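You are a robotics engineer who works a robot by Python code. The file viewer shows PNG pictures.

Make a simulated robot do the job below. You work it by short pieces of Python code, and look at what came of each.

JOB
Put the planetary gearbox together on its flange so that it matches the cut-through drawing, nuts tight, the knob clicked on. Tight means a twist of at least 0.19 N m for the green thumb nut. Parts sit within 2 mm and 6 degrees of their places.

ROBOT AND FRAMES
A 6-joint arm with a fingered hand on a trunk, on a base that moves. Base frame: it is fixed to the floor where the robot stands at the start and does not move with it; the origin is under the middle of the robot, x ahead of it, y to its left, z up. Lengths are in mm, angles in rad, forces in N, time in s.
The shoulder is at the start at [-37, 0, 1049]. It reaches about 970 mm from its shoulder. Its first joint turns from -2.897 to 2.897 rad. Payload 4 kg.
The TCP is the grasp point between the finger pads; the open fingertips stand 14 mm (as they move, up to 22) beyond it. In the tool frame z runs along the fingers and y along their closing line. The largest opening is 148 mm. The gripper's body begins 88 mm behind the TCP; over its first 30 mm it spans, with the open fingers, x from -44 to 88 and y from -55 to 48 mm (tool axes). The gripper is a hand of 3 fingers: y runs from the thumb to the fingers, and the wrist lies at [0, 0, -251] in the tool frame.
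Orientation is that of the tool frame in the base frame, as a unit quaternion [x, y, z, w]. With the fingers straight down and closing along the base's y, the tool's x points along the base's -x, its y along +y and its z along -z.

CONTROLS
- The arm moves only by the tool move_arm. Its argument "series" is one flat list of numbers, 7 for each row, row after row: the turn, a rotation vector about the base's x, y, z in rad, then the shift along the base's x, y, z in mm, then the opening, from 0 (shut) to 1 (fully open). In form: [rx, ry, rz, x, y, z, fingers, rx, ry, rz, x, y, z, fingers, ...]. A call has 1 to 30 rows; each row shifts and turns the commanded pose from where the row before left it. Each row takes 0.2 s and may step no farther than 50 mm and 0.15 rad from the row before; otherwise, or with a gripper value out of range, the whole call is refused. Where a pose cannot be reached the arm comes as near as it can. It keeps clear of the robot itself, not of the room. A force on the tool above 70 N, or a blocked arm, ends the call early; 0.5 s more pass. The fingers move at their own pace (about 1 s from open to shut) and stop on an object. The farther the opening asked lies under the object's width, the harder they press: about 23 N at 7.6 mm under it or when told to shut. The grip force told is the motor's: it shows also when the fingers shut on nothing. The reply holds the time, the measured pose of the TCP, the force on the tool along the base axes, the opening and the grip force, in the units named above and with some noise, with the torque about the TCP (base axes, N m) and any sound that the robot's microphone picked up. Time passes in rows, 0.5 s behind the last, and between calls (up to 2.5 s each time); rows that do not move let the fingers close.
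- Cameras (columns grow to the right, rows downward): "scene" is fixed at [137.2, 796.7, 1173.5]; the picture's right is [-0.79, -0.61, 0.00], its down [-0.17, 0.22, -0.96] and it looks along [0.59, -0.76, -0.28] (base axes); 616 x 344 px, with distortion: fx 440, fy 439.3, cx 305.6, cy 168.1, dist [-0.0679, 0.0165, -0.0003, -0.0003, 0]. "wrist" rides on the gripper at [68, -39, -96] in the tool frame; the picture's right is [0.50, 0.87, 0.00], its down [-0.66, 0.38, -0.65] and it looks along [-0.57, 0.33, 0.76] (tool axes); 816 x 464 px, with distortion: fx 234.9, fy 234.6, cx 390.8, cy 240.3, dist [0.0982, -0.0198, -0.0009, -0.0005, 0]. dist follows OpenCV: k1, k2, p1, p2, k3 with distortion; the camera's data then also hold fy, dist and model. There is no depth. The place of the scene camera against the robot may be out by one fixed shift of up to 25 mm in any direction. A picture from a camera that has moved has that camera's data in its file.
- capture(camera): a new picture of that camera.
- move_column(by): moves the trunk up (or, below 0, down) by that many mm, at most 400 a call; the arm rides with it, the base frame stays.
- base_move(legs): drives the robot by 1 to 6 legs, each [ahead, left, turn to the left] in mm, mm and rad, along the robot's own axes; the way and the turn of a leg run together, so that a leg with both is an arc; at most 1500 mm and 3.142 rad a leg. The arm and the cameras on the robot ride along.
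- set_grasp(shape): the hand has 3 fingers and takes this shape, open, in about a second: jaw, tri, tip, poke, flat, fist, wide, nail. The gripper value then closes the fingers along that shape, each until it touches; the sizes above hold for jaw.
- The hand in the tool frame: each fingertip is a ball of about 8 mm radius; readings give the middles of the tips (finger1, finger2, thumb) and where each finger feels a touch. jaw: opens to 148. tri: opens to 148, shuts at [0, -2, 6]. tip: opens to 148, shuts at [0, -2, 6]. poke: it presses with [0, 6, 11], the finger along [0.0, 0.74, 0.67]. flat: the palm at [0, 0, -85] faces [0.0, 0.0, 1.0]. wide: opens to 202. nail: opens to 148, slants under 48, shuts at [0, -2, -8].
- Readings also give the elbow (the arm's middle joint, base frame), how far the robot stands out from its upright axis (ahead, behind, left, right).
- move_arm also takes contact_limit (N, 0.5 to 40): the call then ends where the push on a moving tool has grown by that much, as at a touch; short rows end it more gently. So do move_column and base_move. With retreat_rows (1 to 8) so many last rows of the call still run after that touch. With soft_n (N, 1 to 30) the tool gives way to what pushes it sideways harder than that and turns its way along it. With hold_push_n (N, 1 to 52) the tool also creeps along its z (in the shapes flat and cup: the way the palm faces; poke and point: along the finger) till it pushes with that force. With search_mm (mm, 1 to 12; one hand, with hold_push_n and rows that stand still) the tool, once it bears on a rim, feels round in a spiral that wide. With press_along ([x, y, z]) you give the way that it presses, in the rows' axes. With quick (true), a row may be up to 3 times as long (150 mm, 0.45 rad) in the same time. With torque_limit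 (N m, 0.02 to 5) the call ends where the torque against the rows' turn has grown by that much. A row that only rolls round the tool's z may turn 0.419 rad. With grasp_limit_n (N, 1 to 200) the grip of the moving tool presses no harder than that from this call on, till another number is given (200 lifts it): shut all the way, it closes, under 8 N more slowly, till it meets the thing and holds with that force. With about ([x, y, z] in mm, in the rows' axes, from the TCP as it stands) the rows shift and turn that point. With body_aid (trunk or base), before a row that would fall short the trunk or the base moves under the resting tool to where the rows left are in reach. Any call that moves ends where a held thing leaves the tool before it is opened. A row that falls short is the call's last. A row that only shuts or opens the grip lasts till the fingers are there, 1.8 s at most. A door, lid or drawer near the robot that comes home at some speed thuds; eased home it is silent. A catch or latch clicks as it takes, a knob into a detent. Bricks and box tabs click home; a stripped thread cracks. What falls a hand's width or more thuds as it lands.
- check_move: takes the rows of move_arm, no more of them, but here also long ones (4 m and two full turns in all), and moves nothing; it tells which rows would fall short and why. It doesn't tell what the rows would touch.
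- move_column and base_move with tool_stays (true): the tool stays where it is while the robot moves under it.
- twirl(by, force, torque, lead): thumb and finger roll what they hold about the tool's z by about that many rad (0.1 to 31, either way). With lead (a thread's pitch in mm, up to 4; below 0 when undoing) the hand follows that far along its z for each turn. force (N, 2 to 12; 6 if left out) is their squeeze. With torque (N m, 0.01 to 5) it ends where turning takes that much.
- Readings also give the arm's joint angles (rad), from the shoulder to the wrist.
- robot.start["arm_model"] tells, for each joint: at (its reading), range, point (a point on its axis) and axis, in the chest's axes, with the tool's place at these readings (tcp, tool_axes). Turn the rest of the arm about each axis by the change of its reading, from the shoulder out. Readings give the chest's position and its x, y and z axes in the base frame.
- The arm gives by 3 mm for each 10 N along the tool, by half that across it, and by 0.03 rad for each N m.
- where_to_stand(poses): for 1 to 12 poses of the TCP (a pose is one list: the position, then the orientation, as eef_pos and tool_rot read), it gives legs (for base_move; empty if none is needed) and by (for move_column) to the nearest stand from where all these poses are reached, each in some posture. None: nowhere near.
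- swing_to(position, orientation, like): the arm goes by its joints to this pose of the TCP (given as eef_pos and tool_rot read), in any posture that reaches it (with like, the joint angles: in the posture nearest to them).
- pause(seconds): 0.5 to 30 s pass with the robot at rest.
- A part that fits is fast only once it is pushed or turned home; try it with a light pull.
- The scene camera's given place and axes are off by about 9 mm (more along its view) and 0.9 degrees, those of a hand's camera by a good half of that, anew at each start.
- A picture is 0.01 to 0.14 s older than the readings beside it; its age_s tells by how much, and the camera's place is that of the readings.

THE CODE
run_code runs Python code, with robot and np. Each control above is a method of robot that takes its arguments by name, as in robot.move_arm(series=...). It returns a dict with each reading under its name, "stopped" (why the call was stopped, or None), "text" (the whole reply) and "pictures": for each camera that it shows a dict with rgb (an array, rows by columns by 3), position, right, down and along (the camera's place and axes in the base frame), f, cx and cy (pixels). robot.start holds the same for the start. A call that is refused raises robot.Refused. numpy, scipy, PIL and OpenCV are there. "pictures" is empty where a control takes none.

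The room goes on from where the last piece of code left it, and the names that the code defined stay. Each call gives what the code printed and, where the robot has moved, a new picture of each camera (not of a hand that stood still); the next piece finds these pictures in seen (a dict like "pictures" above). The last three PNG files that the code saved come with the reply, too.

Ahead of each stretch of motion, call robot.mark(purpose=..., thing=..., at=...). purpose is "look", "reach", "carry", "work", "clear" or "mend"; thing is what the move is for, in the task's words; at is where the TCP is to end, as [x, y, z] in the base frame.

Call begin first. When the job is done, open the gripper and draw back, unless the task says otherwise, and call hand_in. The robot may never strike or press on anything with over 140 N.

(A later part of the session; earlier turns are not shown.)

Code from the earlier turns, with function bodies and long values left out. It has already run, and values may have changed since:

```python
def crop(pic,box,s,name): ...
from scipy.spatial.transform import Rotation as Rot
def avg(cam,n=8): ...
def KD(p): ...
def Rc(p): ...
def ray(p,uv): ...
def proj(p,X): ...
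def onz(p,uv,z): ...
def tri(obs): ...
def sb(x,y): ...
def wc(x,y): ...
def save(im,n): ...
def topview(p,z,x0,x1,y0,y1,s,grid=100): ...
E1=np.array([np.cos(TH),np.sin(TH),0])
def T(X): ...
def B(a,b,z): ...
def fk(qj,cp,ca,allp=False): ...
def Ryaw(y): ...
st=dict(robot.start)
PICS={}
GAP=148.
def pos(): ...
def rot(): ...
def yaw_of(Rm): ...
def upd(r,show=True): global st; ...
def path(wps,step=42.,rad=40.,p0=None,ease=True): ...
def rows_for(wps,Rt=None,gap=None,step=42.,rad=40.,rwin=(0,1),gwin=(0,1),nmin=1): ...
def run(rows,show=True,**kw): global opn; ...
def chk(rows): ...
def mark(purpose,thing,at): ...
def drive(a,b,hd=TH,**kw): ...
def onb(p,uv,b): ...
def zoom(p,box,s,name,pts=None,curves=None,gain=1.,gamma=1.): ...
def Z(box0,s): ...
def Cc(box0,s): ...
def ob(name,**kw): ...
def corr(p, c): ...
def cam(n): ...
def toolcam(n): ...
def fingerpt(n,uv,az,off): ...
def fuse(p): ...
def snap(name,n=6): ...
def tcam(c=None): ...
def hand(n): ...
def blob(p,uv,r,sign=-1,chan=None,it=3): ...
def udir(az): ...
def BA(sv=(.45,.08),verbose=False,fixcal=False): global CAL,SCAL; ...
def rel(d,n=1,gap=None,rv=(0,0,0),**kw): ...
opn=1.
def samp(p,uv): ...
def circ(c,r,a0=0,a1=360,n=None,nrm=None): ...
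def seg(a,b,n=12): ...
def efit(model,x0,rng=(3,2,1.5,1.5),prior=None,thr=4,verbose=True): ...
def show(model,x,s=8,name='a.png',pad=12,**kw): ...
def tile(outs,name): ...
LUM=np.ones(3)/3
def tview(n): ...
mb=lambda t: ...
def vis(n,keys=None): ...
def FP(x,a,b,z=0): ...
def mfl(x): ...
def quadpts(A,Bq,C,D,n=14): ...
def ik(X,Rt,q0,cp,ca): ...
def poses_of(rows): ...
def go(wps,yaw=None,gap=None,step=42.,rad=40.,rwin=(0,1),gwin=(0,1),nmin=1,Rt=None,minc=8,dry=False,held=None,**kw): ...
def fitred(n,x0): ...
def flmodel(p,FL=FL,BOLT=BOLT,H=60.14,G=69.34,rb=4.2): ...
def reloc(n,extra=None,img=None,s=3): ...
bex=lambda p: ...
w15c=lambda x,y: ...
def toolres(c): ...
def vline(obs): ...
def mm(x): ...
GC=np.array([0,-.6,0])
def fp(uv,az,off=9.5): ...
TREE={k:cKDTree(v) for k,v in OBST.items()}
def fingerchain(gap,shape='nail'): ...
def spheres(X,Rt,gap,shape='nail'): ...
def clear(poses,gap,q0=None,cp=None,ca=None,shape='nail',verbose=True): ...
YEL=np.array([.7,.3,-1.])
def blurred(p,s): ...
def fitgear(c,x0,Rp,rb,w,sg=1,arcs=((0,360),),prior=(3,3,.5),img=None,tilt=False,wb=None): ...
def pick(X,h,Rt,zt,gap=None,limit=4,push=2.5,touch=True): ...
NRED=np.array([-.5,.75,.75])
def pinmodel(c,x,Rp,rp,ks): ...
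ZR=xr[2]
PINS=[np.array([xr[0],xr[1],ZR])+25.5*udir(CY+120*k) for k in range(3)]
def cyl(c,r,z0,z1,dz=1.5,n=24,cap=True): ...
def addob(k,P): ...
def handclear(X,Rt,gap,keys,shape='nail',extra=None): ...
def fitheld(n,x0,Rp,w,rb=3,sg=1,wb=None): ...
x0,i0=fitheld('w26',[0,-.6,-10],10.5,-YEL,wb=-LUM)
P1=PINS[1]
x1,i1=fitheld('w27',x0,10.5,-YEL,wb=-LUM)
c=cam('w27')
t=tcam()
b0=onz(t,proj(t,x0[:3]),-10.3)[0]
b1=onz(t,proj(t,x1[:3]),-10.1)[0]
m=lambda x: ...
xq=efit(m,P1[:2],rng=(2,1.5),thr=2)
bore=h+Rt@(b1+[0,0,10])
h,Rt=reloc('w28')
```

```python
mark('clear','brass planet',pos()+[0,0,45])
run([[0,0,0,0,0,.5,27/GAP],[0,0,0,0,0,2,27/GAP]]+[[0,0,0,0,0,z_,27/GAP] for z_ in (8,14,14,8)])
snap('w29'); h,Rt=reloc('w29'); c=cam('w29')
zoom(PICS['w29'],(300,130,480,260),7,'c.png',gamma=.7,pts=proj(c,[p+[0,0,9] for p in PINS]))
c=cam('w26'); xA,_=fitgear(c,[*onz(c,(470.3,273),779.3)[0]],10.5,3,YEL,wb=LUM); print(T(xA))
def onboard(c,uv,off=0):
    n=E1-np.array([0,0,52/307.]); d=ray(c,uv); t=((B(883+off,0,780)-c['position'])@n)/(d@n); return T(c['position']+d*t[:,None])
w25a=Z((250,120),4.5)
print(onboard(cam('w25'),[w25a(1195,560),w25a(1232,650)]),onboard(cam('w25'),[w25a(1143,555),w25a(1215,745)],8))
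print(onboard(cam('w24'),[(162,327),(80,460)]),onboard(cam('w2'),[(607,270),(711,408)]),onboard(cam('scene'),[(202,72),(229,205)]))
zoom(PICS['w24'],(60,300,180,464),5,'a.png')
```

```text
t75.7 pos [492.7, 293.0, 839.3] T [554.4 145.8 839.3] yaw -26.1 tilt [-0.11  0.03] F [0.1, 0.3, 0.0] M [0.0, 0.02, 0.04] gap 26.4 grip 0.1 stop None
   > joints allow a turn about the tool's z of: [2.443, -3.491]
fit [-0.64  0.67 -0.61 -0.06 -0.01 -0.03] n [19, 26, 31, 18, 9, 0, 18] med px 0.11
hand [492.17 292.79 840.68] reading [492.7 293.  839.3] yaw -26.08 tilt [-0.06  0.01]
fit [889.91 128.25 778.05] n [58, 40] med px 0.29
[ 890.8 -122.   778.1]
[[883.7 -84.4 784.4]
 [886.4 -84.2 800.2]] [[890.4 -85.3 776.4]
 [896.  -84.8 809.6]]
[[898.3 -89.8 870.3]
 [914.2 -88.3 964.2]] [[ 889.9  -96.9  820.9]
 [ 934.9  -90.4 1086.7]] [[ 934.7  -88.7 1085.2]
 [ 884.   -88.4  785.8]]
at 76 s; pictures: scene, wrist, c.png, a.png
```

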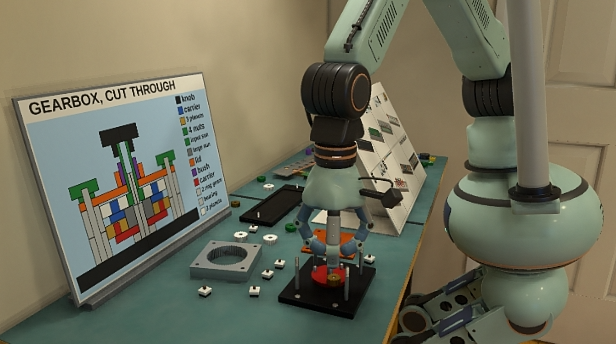

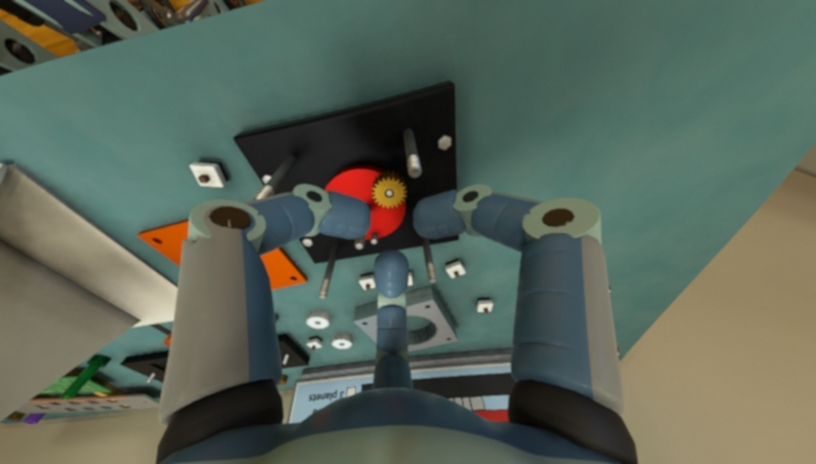

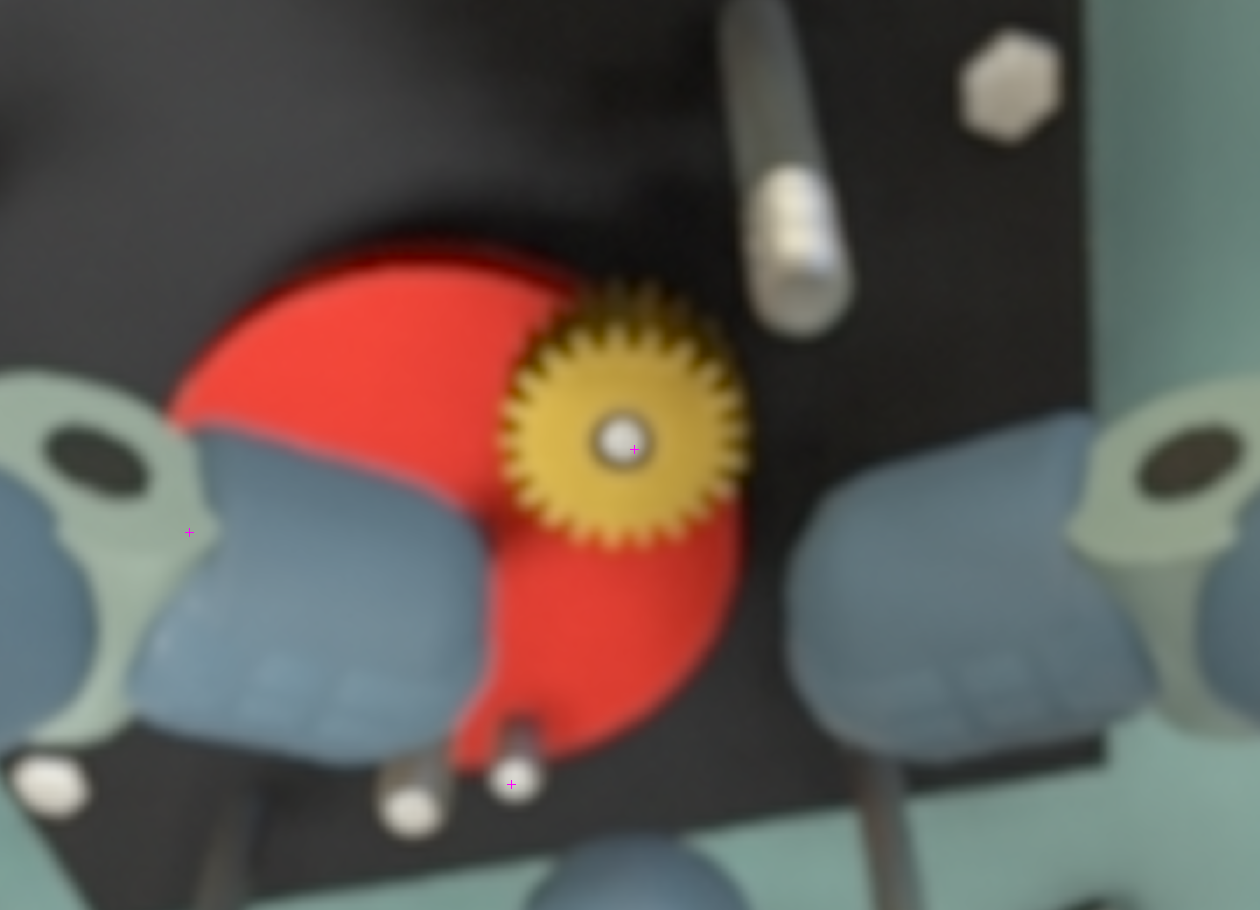

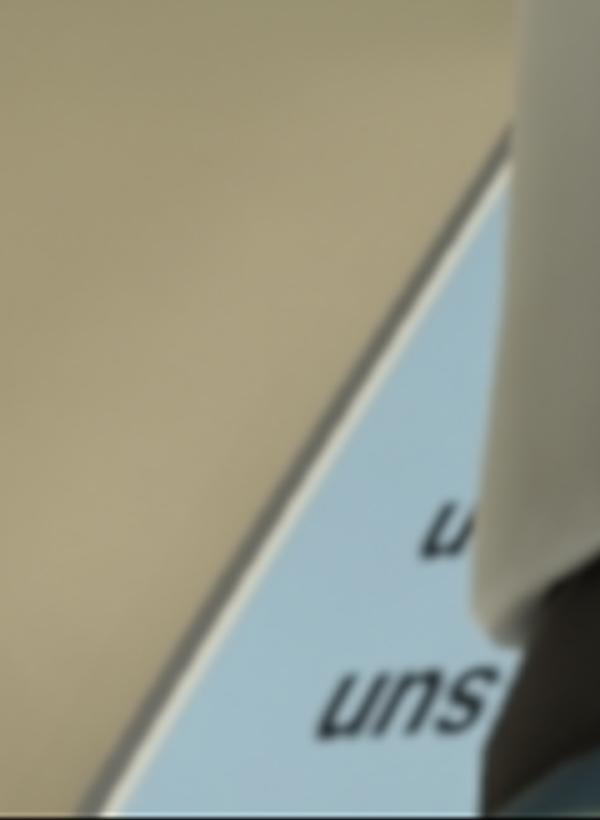

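```python
c=cam('w29')
xg,_=fitgear(c,PINS[1]+[0,0,10],10.5,2.2,YEL,wb=-LUM*0+np.array([.5,0,-.5])); 
far=onz(c,(300+515/7,130+779/7),804.4)[0]; near=onz(c,(300+622/7,130+440/7),804.4)[0]; print(xg,far,near)
def carrier_from(pts):
    ang=[];cen=[]
    (k0,p0),(k1,p1)=pts; v=p1-p0; v0=udir(120*k1)-udir(120*k0)
    y=np.degrees(np.arctan2(v[1],v[0])-np.arctan2(v0[1],v0[0])); y=(y+180)%360-180
    cen=(p0+p1)/2-25.5*(udir(y+120*k0)+udir(y+120*k1))/2; return y,cen,np.linalg.norm(v[:2])/3**.5
print(carrier_from([(0,far),(1,near)]))
addob('drawing',np.vstack([quadpts(B(883+t_,-88,780),B(883+t_,322,780),B(935+t_,322,1087),B(935+t_,-88,1087),60) for t_ in (0,4,8)]+[quadpts(B(872,-79,781),B(872,322,781),B(935,322,781),B(935,-79,781),30)]))
def Rtilt(yaw,lean,az):
    # top of the hand leans by 'lean' deg toward table azimuth az
    u=udir(az+16); return Rot.from_rotvec(np.radians(lean)*np.array([-u[1],u[0],0])).as_matrix()@Ryaw(yaw)
XA=B(889.7,-123,769.3)
def hc(X,Rt,gap,keys,shape='nail'):
    S=np.vstack([spheres(X,Rt,gap,shape),[*(X-251*Rt[:,2]),54,3]]); return {k:round(float((TREE[k].query(S[:,:3])[0]-S[:,3]).min()),1) for k in keys}
for lean in (4,6,8):
    res=[]
    for y in range(-90,91,5):
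        for az in range(210,301,10):
            o=hc(XA+[0,0,22*np.sin(np.radians(lean))],Rtilt(y,lean,az),29,('drawing','wall','tray')); res.append((min(o.values()),y,az,o))
    res.sort(key=lambda r:-r[0]); print(lean,res[:3],[r for r in res if -20<=r[1]<=30][:2])
```

```text
fit [490.23 291.71 805.17] n [49, 30] med px 0.32
[490.23 291.71 805.17] [533.3  281.85 804.4 ] [490.4  291.13 804.4 ]
(np.float64(17.799350579022672), array([509.15, 274.03, 804.4 ]), np.float64(25.340321840018028))
4 [(-3.6, -85, 230, {'drawing': -3.6, 'wall': 14.5, 'tray': 5.9}), (-3.6, -80, 260, {'drawing': -3.6, 'wall': 11.4, 'tray': 6.5}), (-3.6, 5, 230, {'drawing': -3.6, 'wall': -3.0, 'tray': 15.7})] [(-3.6, 5, 230, {'drawing': -3.6, 'wall': -3.0, 'tray': 15.7}), (-3.6, 10, 260, {'drawing': -3.6, 'wall': -2.6, 'tray': 14.7})]
6 [(-0.5, -80, 260, {'drawing': -0.5, 'wall': 12.9, 'tray': 6.7}), (-0.5, 25, 260, {'drawing': -0.5, 'wall': 6.0, 'tray': 9.7}), (-0.5, 40, 260, {'drawing': -0.5, 'wall': 12.9, 'tray': 6.7})] [(-0.5, 25, 260, {'drawing': -0.5, 'wall': 6.0, 'tray': 9.7}), (-0.9, 25, 250, {'drawing': -0.9, 'wall': 6.8, 'tray': 9.0})]
8 [(2.6, -80, 260, {'drawing': 2.6, 'wall': 14.4, 'tray': 6.9}), (2.6, 25, 260, {'drawing': 2.6, 'wall': 6.2, 'tray': 10.1}), (2.6, 40, 260, {'drawing': 2.6, 'wall': 14.4, 'tray': 6.9})] [(2.6, 25, 260, {'drawing': 2.6, 'wall': 6.2, 'tray': 10.1}), (2.4, 20, 240, {'drawing': 2.4, 'wall': 5.2, 'tray': 9.9})]
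at 76 s; pictures: none, as the robot has not moved
```

```python
CY=17.8; CC=np.array([509.3,274.1,ZR]); PINS=[CC+25.5*udir(CY+120*k) for k in range(3)]
RA=Rtilt(30,9,260)
mark('reach','brass planet',XA+[0,0,3])
hv=XA+[0,0,2.6]-24*RA[:,2]; print(T(hv))
wp=[pos()+[0,0,40],B(700,0,880),B(820,-150,860),B(875,-150,815),hv]
go(wp,Rt=RA,gap=29,rad=50,minc=2,rwin=(.1,.75))
snap('w30'); zoom(PICS['w30'],(280,120,620,330),4.5,'a.png',pts=vis('w30'),gamma=.8)
c=cam('w30'); xg,_=fitgear(c,XA+[0,0,10],10.5,3,YEL,img='b.png',wb=LUM); h,Rt=hand('w30'); print(T(xg),(xg-h)@Rt)
```

```text
[ 889.  -126.7  795.6]
ik err 0.0 q [-0.31  0.67  0.    1.55  0.13  0.68 -1.61] {'card': (8.8, 'cam', 7), 'drawing': (7.8, 'palm', 14), 'wall': (10.5, 'finger', 14), 'studs': (21.3, 'finger', 0), 'tray': (24.8, 'finger', 14), 'shaft': (22.1, 'finger', 0)}
t79.3 pos [888.2, 122.8, 796.7] T [ 887.6 -126.8  796.7] yaw 30.0 tilt [-0.98  8.96] F [-0.4, -0.7, 0.2] M [0.0, -0.05, -0.05] gap 28.6 grip 0.1 stop None
   > joints allow a turn about the tool's z of: [4.538, -1.396]
fit [889.64 127.79 777.27] n [54, 40] med px 0.16
[ 890.4 -122.4  777.3] [-2.11  0.94 20.18]
at 79 s; pictures: scene, wrist, a.png, b.png
```

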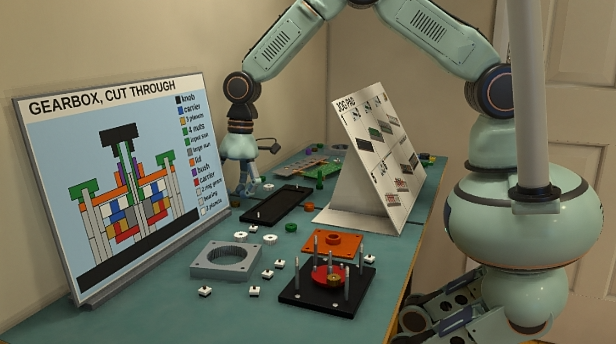

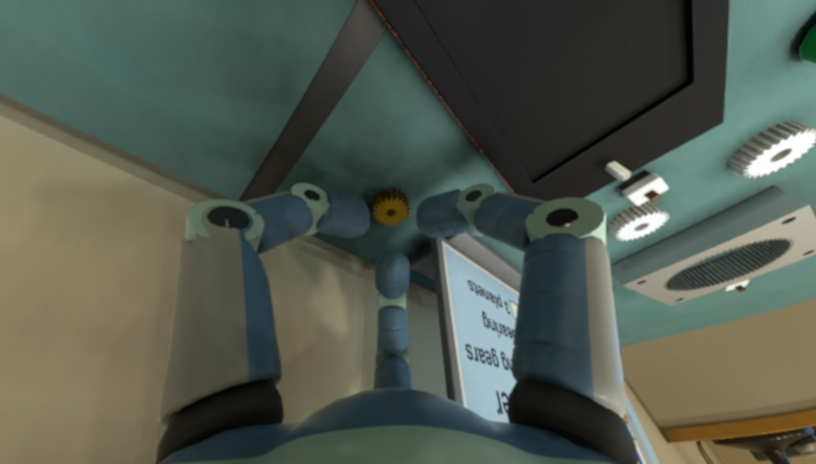

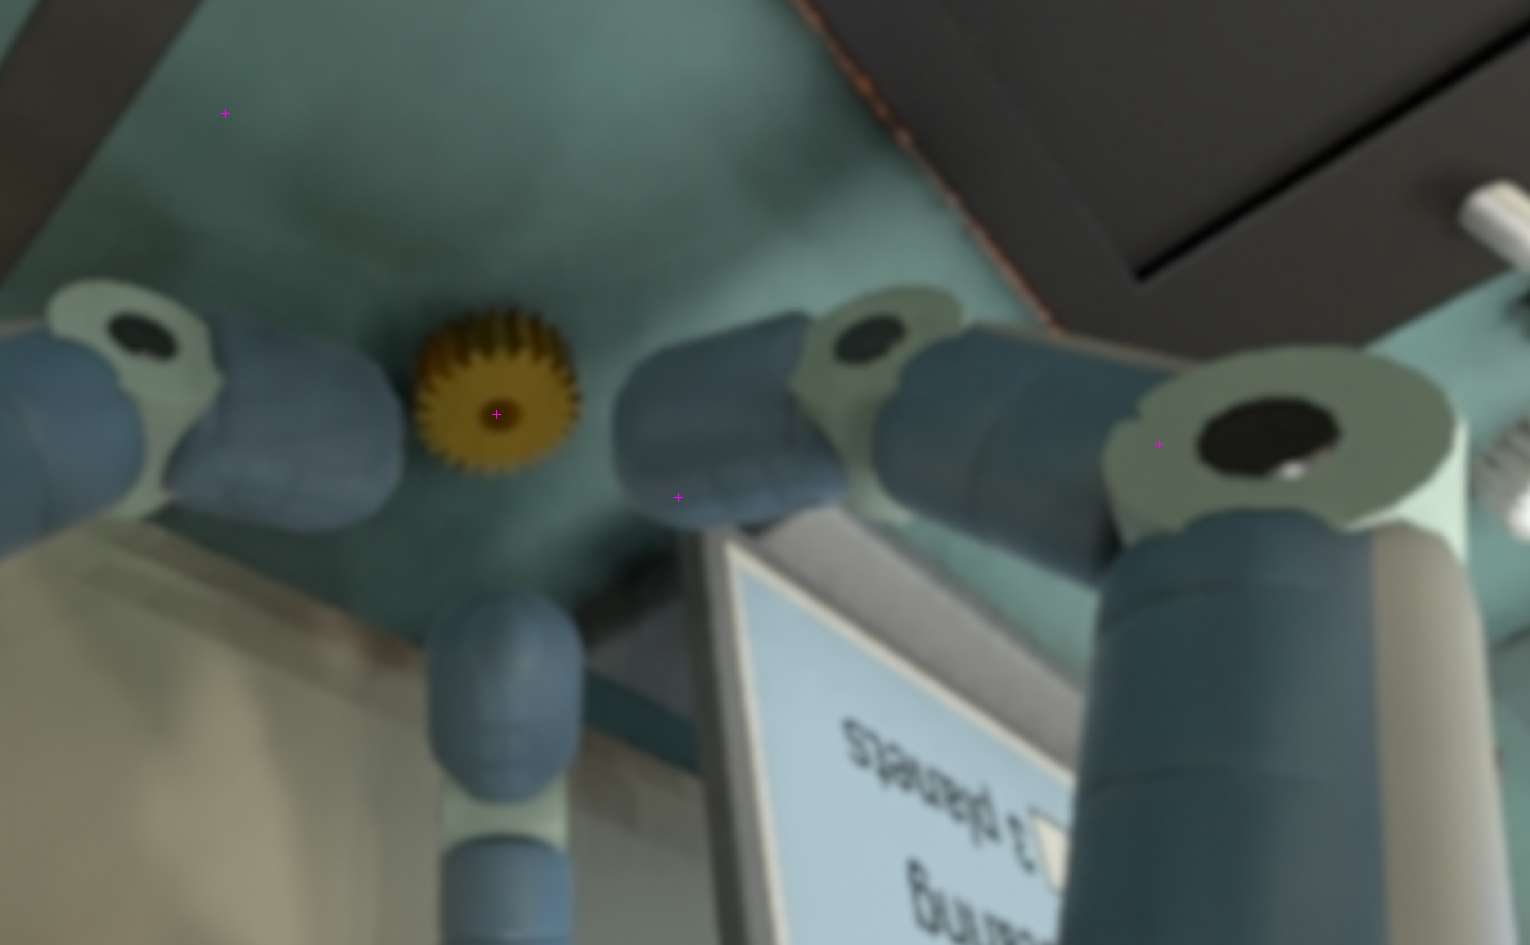

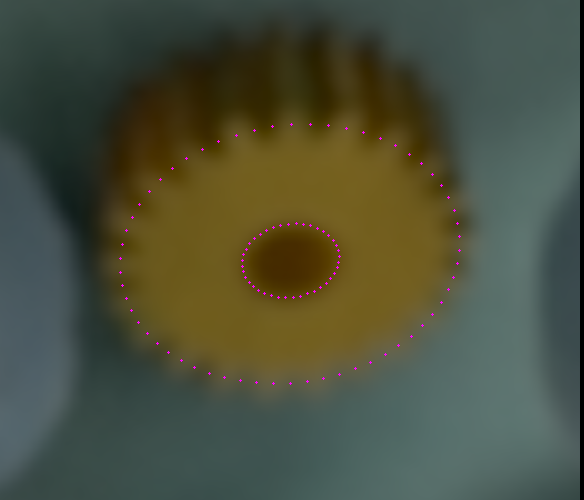

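```python
XA=onz(c,proj(c,xg),779.3)[0]; print(T(XA))
tg=np.array([XA[0],XA[1],779.3-2])+8*RA[:,2]; tg[2]=772.4; d=tg-h; print(d,hc(tg,RA,29,('drawing','wall','tray')))
run([[0,0,0,*(d*f),opn] for f in (.3,.3,.2,.1,.06,.04)],contact_limit=2.)
snap('w31',3); zoom(PICS['w31'],(320,170,460,300),7,'a.png',gamma=.7)
```

```text
[ 889.3 -123.8  779.3]
[  0.16   4.57 -24.54] {'drawing': 2.9, 'wall': 10.1, 'tray': 8.6}
t81.0 pos [889.9, 128.4, 772.9] T [ 890.8 -121.9  772.9] yaw 30.0 tilt [-0.98  8.96] F [-1.1, 0.2, 0.9] M [0.01, 0.01, -0.02] gap 28.7 grip 0.1 stop None
   > touch: [-, -, [3.9, -24.3, -1.2]]
   > joints allow a turn about the tool's z of: [4.538, -1.396]
at 81 s; pictures: scene, wrist, a.png
```

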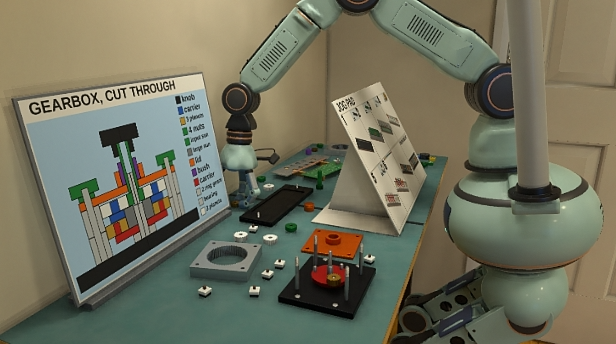

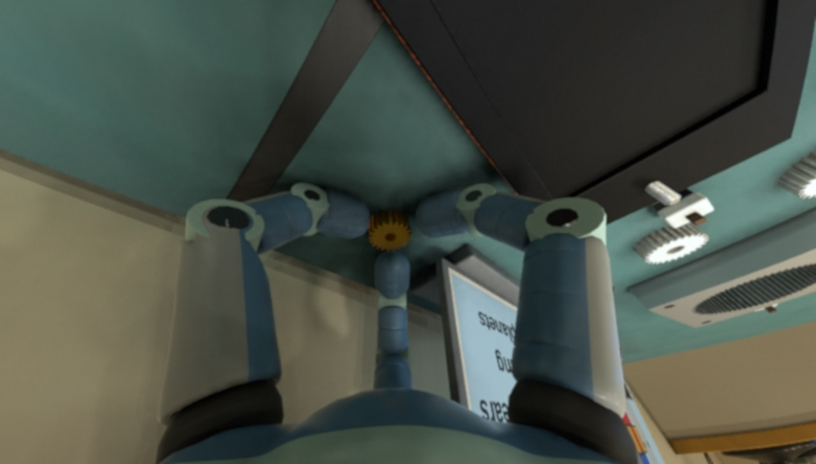

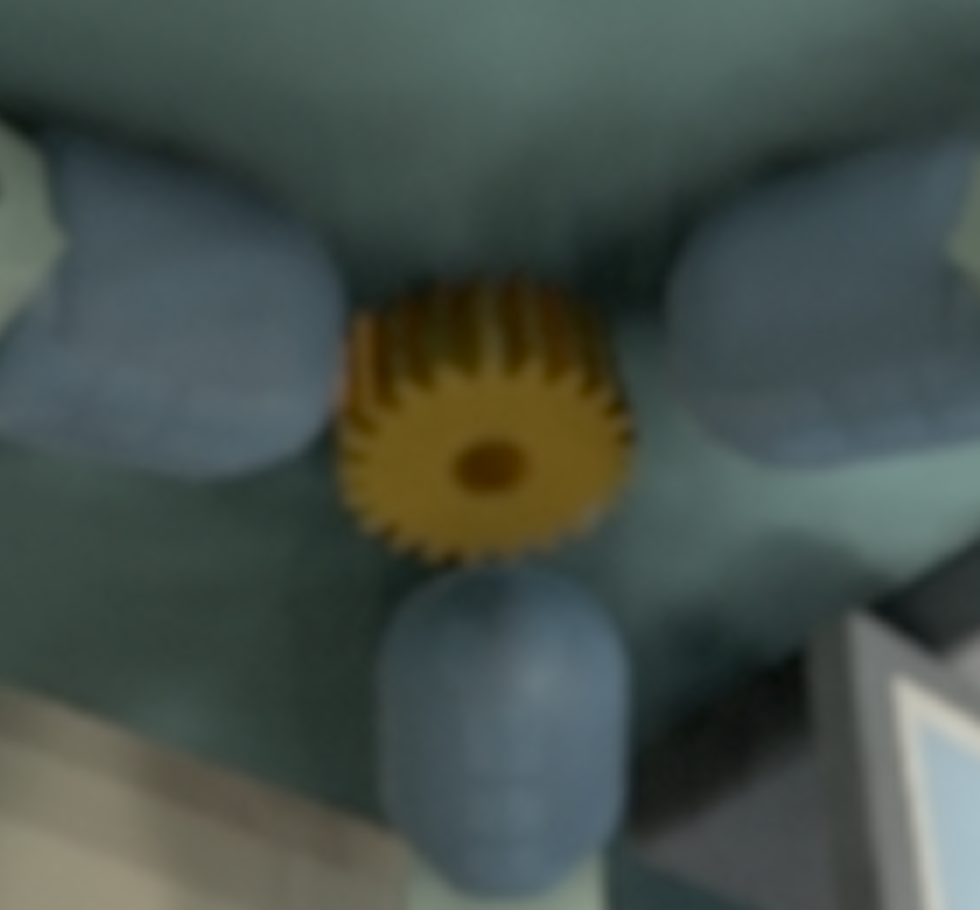

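```python
rv=Rot.from_matrix(Ryaw(30)@rot().T).as_rotvec(); dv=B(-3.5,-25,0); g=23.5/GAP
rows=[[0,0,0,0,0,.7,g]]+[[*(rv*fr),*(dv*f)[:2],-3.1*fr,g] for f,fr in ((.12,.05),(.2,.17),(.22,.22),(.22,.24),(.16,.2),(.08,.12))]
print(clear(poses_of(np.array(rows)),24))
run(rows,contact_limit=4)
snap('w32',3); i1=zoom(PICS['w32'],(320,170,460,300),6,None,gamma=.7)
if not st['stopped']:
    run([[0,0,0,0,0,-.8,opn]]*3,contact_limit=1.5)
    run([[0,0,0,0,0,0,0]]*3,grasp_limit_n=4,hold_push_n=2.5); print(st['fingertips'])
    snap('w33',4); x0,i0=fitheld('w33',[0,-.6,-10],10.5,-YEL,wb=-LUM); tile([i1,i0],'a.png')
else: save(i1,'a.png')
```

```text
ik err 0.0 q [-0.34  0.73  0.    1.5  -0.09  0.74 -1.41] {'drawing': (2.4, 'palm', 0), 'wall': (9.7, 'finger', 0), 'tray': (7.9, 'finger', 6)}
(2.4, np.float64(1.0013738298192968e-08), array([-0.34,  0.73,  0.  ,  1.5 , -0.09,  0.74, -1.41]))
t83.2 pos [892.9, 101.5, 769.8] T [ 886.3 -148.5  769.8] yaw 29.9 tilt [-0.02 -0.36] F [-0.1, 0.0, 1.4] M [-0.01, 0.0, -0.04] gap 23.9 grip 0.0 stop None
   > touch: [-, [-14.4, 8.9, -1.5], -]
   > joints allow a turn about the tool's z of: [4.363, -1.571]
t84.2 pos [892.4, 101.4, 769.7] T [ 885.8 -148.5  769.7] yaw 29.9 tilt [-0.02 -0.36] F [-0.3, 0.6, 0.9] M [-0.01, -0.01, 0.01] gap 24.1 grip 0.1 stop stopped in row 2: the force on the tool changed by as much as was asked; the commanded pose now lies on the row's line, as far along as the tool got
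   > touch: [-, [-16.5, 10.2, -1.0], -]
   > joints allow a turn about the tool's z of: [4.363, -1.571]
   > stopped in row 2: the force on the tool changed by as much as was asked; the commanded pose now lies on the row's line, as far along as the tool got
t86.4 pos [892.7, 102.5, 769.1] T [ 886.4 -147.5  769.1] yaw 29.9 tilt [-0.05 -0.25] F [0.8, 0.1, 2.0] M [0.02, 0.0, -0.01] gap 13.5 grip 3.8 stop None
   > mean force: [-0.62, -0.29, 3.36]
   > touch: [[10.6, 7.4, -5.7], [-11.2, 8.1, -5.1], [0.5, -4.7, -9.4]]
   > joints allow a turn about the tool's z of: [4.363, -1.571]
[[15.5, 8.9, -8.5], [-15.4, 7.8, -7.9], [0.2, -10.2, -9.2]]
fit [  0.06  -0.3  -11.58] n [0, 0, 0, 8] med px 0.09
at 86 s; pictures: scene, wrist, a.png
```

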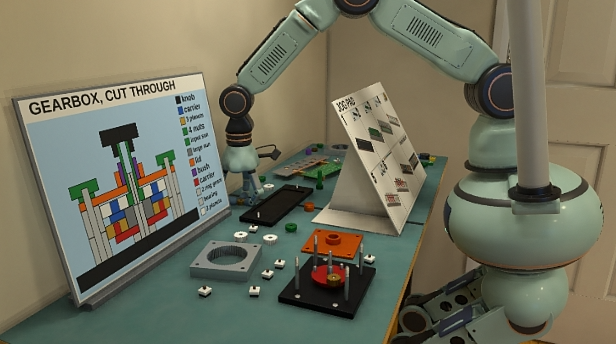

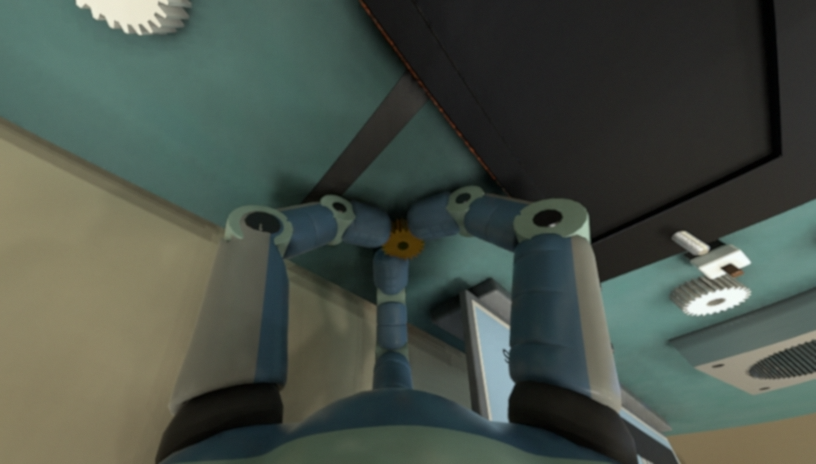

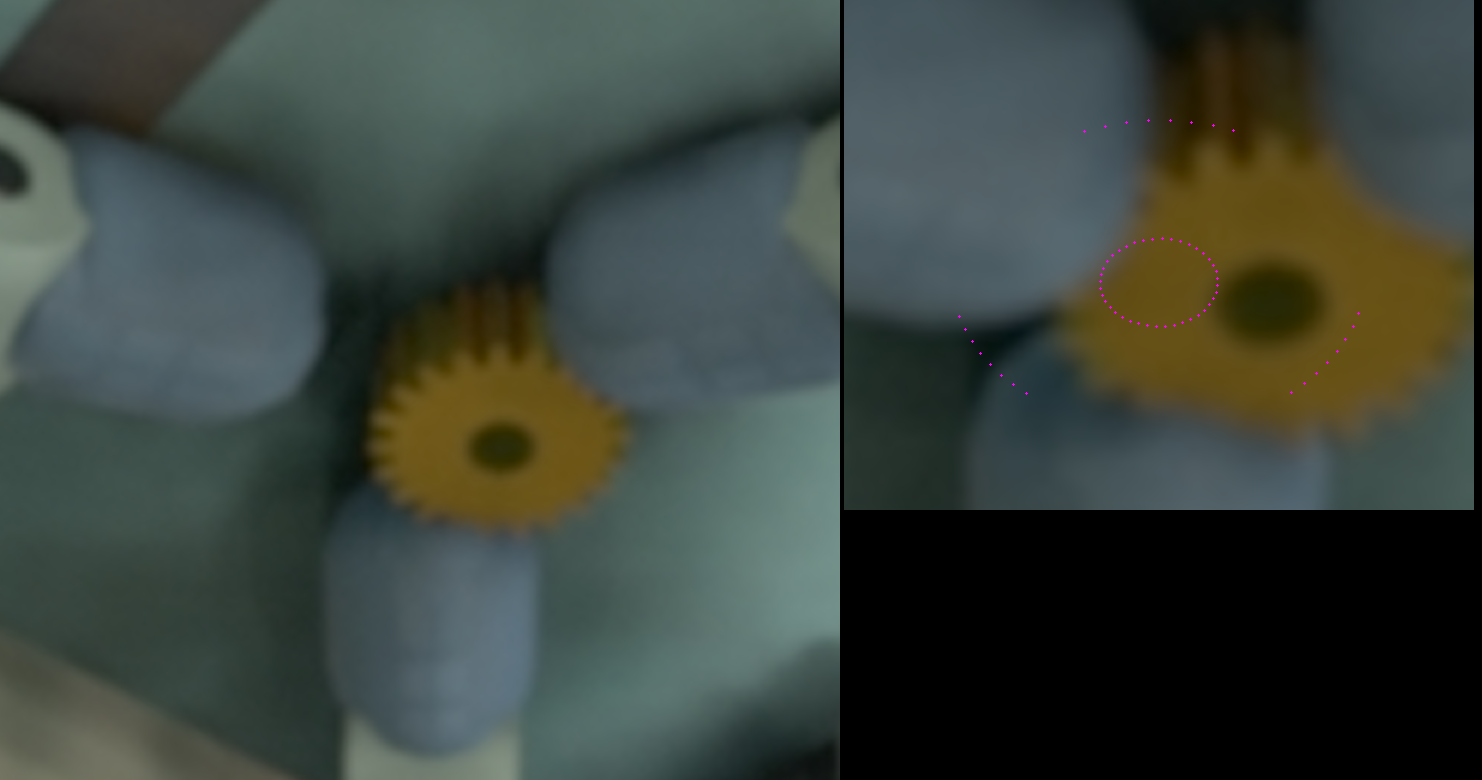

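```python
mark('mend','brass planet',pos())
b=onz(tcam(),(402.2,245),-10.2)[0]; d=rot()@(b-GC); print(b,d)
print(hc(pos()+[d[0],d[1],0],rot(),29,('drawing','wall','tray')))
g=29/GAP
run([[0,0,0,0,0,1,g],[0,0,0,d[0]*.5,d[1]*.5,.3,g],[0,0,0,d[0]*.5,d[1]*.5,0,g],[0,0,0,0,0,-.8,g]],contact_limit=3)
snap('w32',3); i1=zoom(PICS['w32'],(320,170,460,300),6,None,gamma=.7); save(i1,'a.png')
```

```text
[  0.72   5.78 -10.2 ] [-3.8   5.21 10.18]
{'drawing': 6.8, 'wall': 13.4, 'tray': 2.6}
t87.7 pos [889.7, 108.2, 770.5] T [ 885.1 -141.2  770.5] yaw 29.9 tilt [-0.13 -0.39] F [1.0, -0.2, 1.8] M [-0.02, 0.07, -0.01] gap 30.7 grip 0.1 stop None
   > touch: [[46.9, 24.9, -14.0], [-14.8, 8.8, -0.2], -]
   > joints allow a turn about the tool's z of: [4.363, -1.571]
at 88 s; pictures: scene, wrist, a.png
```

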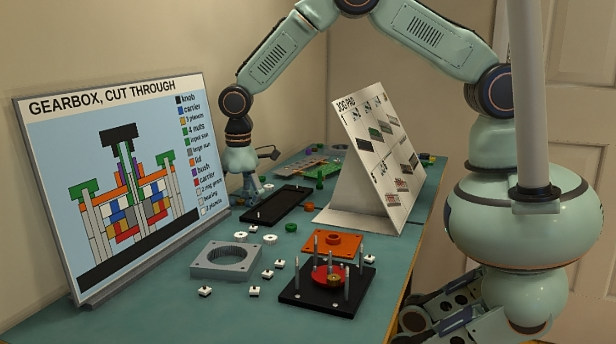

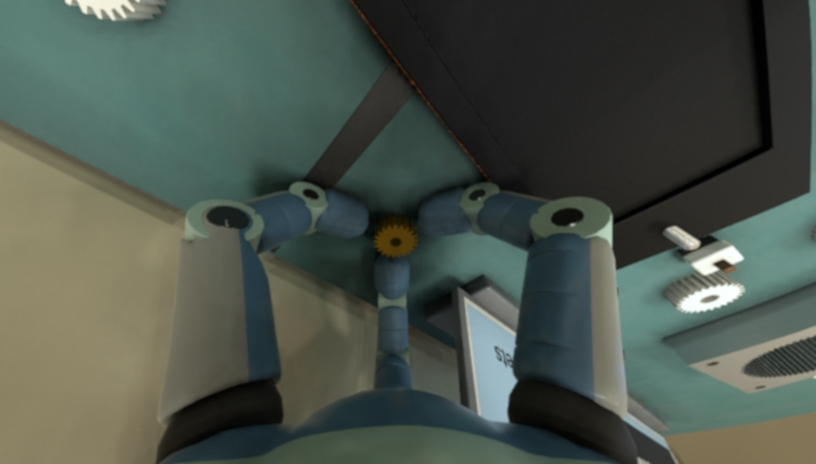

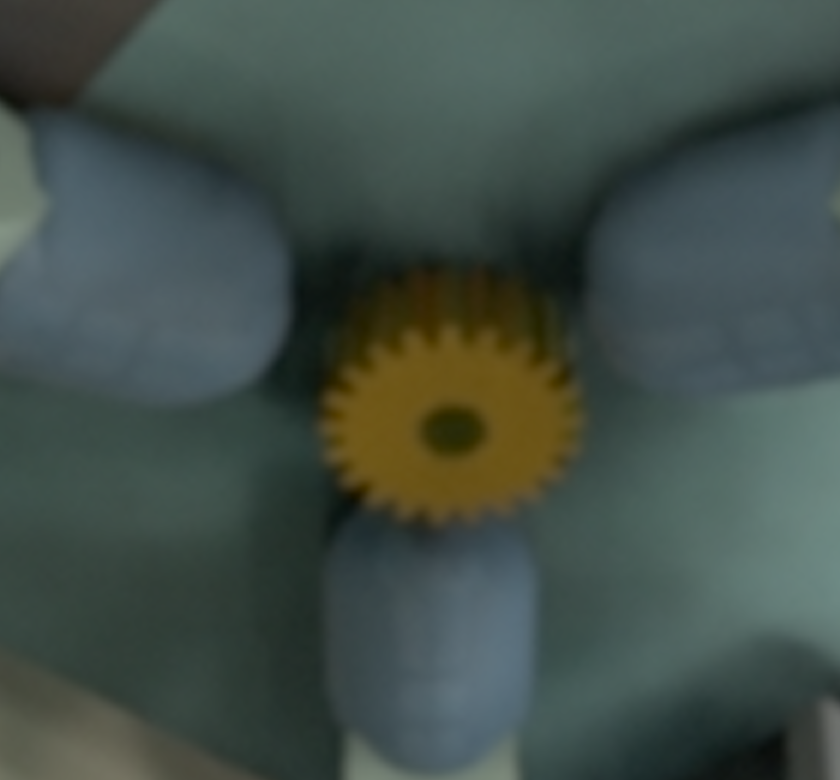

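```python
b=onz(tcam(),(395.4,241.9),-9.3)[0]; d=rot()@(b-GC); print(b,T(d)); d=d+B(.7,0,0)
run([[0,0,0,d[0],d[1],0,26/GAP]])
run([[0,0,0,0,0,0,0]]*3,grasp_limit_n=4,hold_push_n=2.5); print(st['fingertips'])
snap('w33',4); x0,i0=fitheld('w33',[0,-.6,-10],10.5,-YEL,wb=-LUM); save(i0,'a.png')
```

```text
[ 0.16  2.02 -9.3 ] [-0.7  2.6  9.3]
t88.8 pos [887.8, 112.2, 767.7] T [ 884.3 -136.9  767.7] yaw 29.9 tilt [-0.02 -0.36] F [0.8, 0.3, -0.1] M [0.01, 0.01, 0.0] gap 24.8 grip 3.5 stop stopped in row 1: the held thing left the tool; the commanded pose is now the measured one
   > touch: [-, -, [-0.8, -16.3, -3.8]]
   > joints allow a turn about the tool's z of: [4.363, -1.571]
   > stopped in row 1: the held thing left the tool; the commanded pose is now the measured one
t90.2 pos [888.0, 112.2, 767.9] T [ 884.5 -136.9  767.9] yaw 29.9 tilt [-0.02 -0.36] F [-0.3, -0.4, 2.7] M [0.01, -0.02, 0.01] gap 18.6 grip 4.0 stop None
   > mean force: [-0.07, -0.14, 2.12]
   > touch: [[10.3, 4.7, -8.3], [-10.1, 6.1, -6.3], [0.6, -11.9, -7.3]]
   > joints allow a turn about the tool's z of: [4.363, -1.571]
[[15.1, 8.1, -9.1], [-14.3, 8.6, -8.8], [0.1, -15.9, -9.9]]
fit [ 0.37 -0.11 -9.7 ] n [8, 8, 8, 40] med px 0.16
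at 90 s; pictures: scene, wrist, a.png
```

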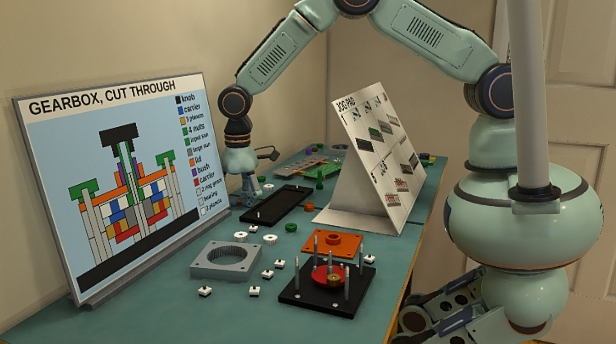

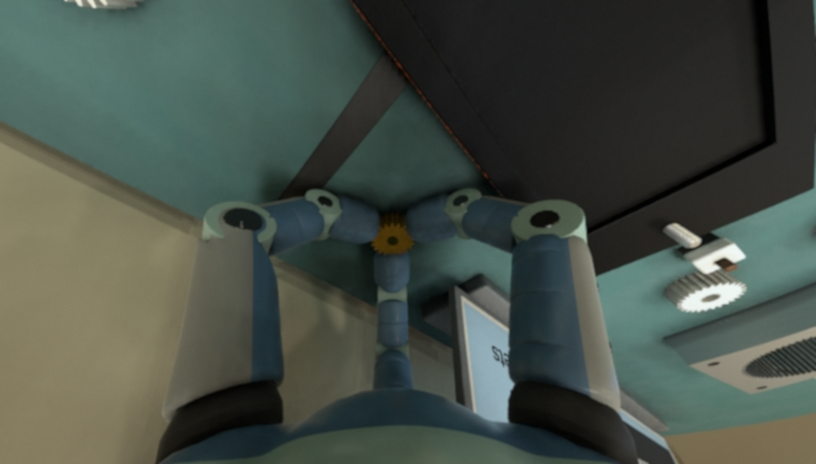

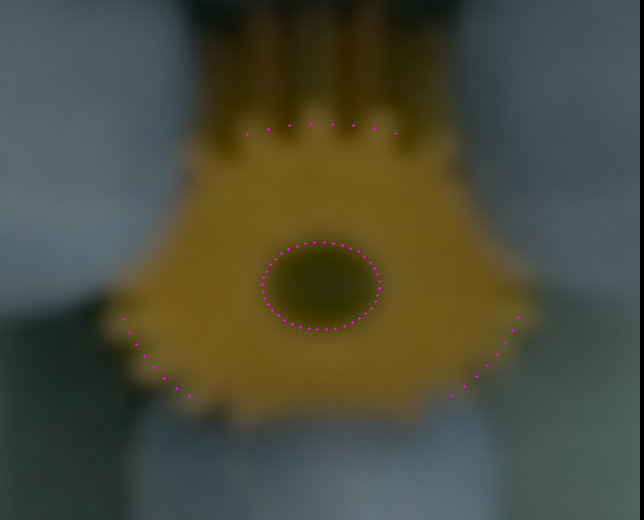

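```python
P=PINS[2]; oth=cyl(PINS[1],10.5,ZR,ZR+10)
for y in (-9,-6,-3,0): print(y,[handclear(P,Ryaw(y),g,('studs','shaft'),extra=oth) for g in (19,27)])
def tohover(P,yaw,b,z):
    return np.array([P[0],P[1],z])-Ryaw(yaw)@np.array([b[0],b[1],0])
b=onz(tcam(),proj(tcam(),x0[:3]),-10.4)[0]; tg=tohover(P,-3,b,816)
mark('carry','brass planet',P)
go([B(882,-146,795),B(830,-140,850),B(780,0,875),B(640,100,880),tg+[0,0,58],tg],yaw=-3,rad=45,minc=0,rwin=(.15,.8))
snap('w34'); h,Rt=reloc('w34')
x1,i1=fitheld('w34',x0,10.5,-YEL,wb=-LUM)
tile([i1,zoom(PICS['w34'],(320,150,480,300),7,None,gamma=.7,pts=proj(cam('w34'),[p+[0,0,z] for p in PINS for z in (0,9)]))],'a.png');
```

```text
-9 [{'studs': 3.1, 'shaft': 7.1, 'x': 4.5}, {'studs': 1.8, 'shaft': 8.3, 'x': 4.2}]
-6 [{'studs': 5.6, 'shaft': 6.1, 'x': 6.2}, {'studs': 4.7, 'shaft': 7.1, 'x': 5.9}]
-3 [{'studs': 7.2, 'shaft': 5.1, 'x': 7.9}, {'studs': 7.2, 'shaft': 6.0, 'x': 7.6}]
0 [{'studs': 8.6, 'shaft': 4.2, 'x': 9.5}, {'studs': 8.5, 'shaft': 4.9, 'x': 9.3}]
ik err 0.0 q [-1.13  0.57  0.    1.87 -0.27  0.64  0.11] {'drawing': (6.9, 'palm', 0), 'wall': (14.1, 'wrist', 0), 'studs': (8.1, 'finger', 15), 'tray': (12.6, 'finger', 0), 'shaft': (7.1, 'finger', 14)}
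t93.7 pos [506.0, 246.2, 815.6] T [554.3  97.2 815.6] yaw -3.1 tilt [-0.   -0.11] F [0.6, -0.3, -0.4] M [-0.02, -0.01, 0.02] gap 18.0 grip 4.0 stop None
   > touch: [[10.2, 4.9, -9.2], [-9.0, 3.9, -9.1], [-0.1, -10.3, -9.5]]
   > joints allow a turn about the tool's z of: [2.793, -3.142]
fit [-0.03  0.16 -1.11 -0.01 -0.01  0.05] n [25, 21, 23, 16, 18, 18, 8] med px 0.10
hand [505.31 246.15 815.95] reading [506.  246.2 815.6] yaw -3.16 tilt [ 0.01 -0.09]
fit [-1.43  1.11 -6.57] n [8, 6, 5, 40] med px 0.09
at 94 s; pictures: scene, wrist, a.png
```

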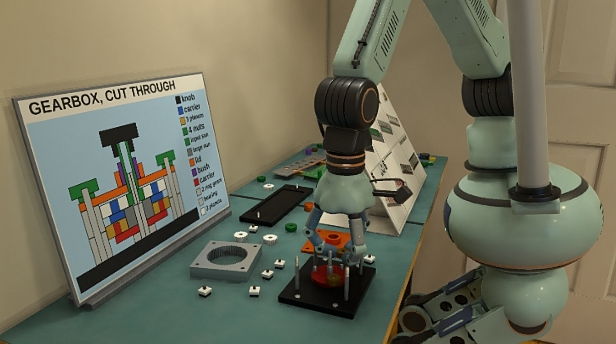

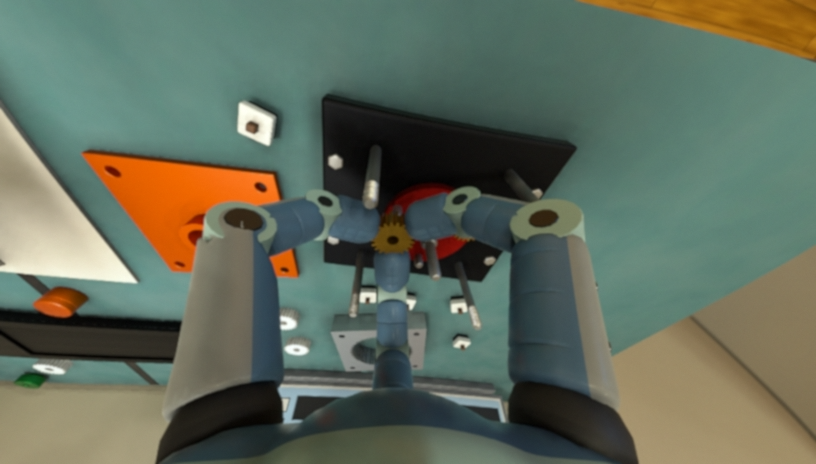

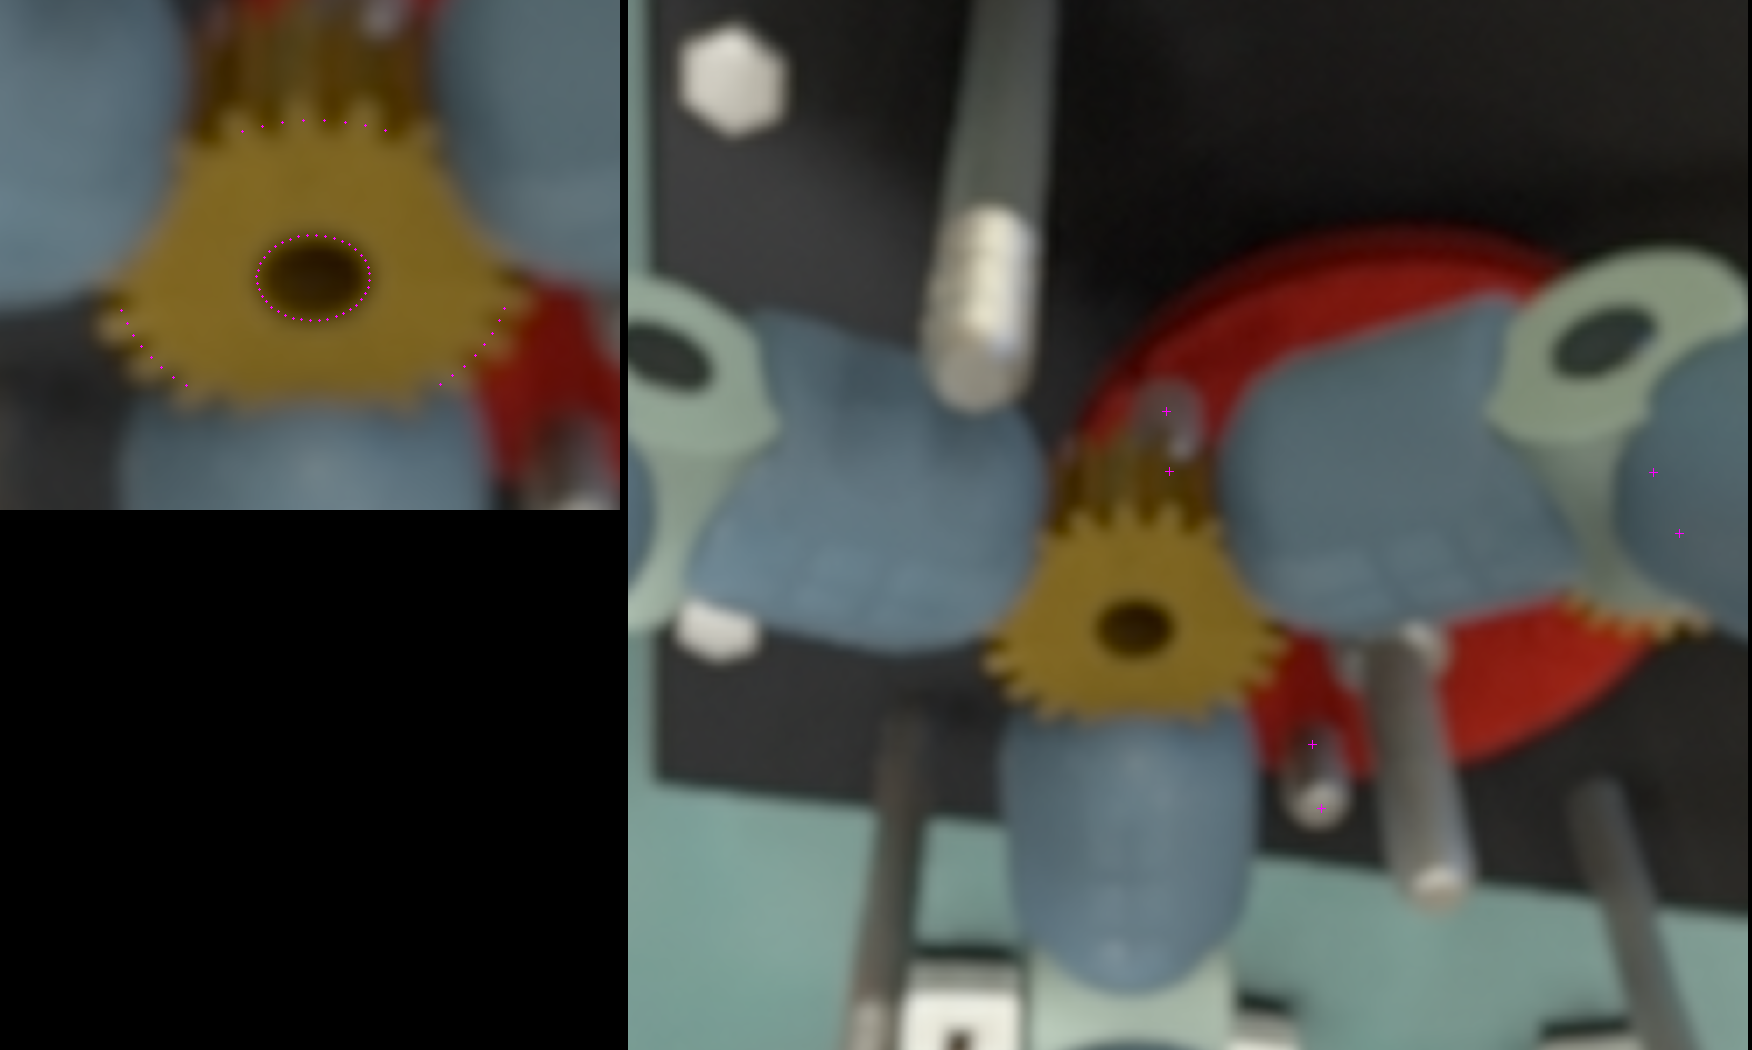

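```python
def pinfoot(n,P,yaw,r=2.8,w=None):
    c=cam(n); a=210+yaw
    m=lambda x:[(c,circ([x[0],x[1],P[2]],r,a-80,a+80,n=20),-NRED if w is None else w)]
    xq=efit(m,P[:2],rng=(2.5,1.5),thr=2); return xq,show(m,xq,12,None,gamma=.6)
def slide(d,total,stop=1.8):
    # d: side correction; total: way down to the seat (pin top met about 9 mm before the seat)
    free=total-11; n=max(2,int(np.ceil(free/3)))
    rows=[[0,0,0,*(np.array(d[:2])*([.8,.2]+[0]*9)[i]),-free/n,0] for i in range(n)]+[[0,0,0,0,0,-z_,0] for z_ in (1.2,1.2,1.2,1.2,2,2,1.2,1.2)]
    return run(rows,contact_limit=stop)
xq,i2=pinfoot('w34',P,-3); save(i2,'b.png')
b1=onz(tcam(),proj(tcam(),x1[:3]),-10.2)[0]; bore=h+Rt@(b1+[0,0,10]); d=(xq+P[:2])/2-bore[:2]; print(b1,P,xq,bore,d)
slide(d,bore[2]-ZR)
snap('w35',4); h,Rt=reloc('w35'); zoom(PICS['w35'],(320,160,460,290),8,'c.png',gamma=.7)
```

```text
fit [503.53 249.03] n [20] med px 0.05
[  1.27  -0.5  -10.2 ] [503.91 249.18 795.36] [503.53 249.03] [504.01 245.73 816.15] [-0.29  3.38]
t96.2 pos [505.8, 251.4, 801.3] T [555.5 102.2 801.3] yaw -3.1 tilt [0. 0.] F [0.2, -0.7, 1.4] M [0.0, -0.01, -0.03] gap 17.4 grip 3.7 stop stopped in row 10: the force on the tool changed by as much as was asked; the commanded pose now lies on the row's line, as far along as the tool got
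   > touch: [[10.9, 4.6, -8.9], [-7.9, 5.0, -9.7], [1.2, -10.7, -8.0]]
   > joints allow a turn about the tool's z of: [2.793, -3.142]
   > stopped in row 10: the force on the tool changed by as much as was asked; the commanded pose now lies on the row's line, as far along as the tool got
fit [-0.29 -0.51 -0.73 -0.01 -0.01  0.06] n [25, 22, 25, 18, 18, 18, 7] med px 0.11
hand [505.38 250.99 802.22] reading [505.8 251.4 801.3] yaw -3.12 tilt [-0.04 -0.  ]
at 96 s; pictures: scene, wrist, b.png, c.png
```

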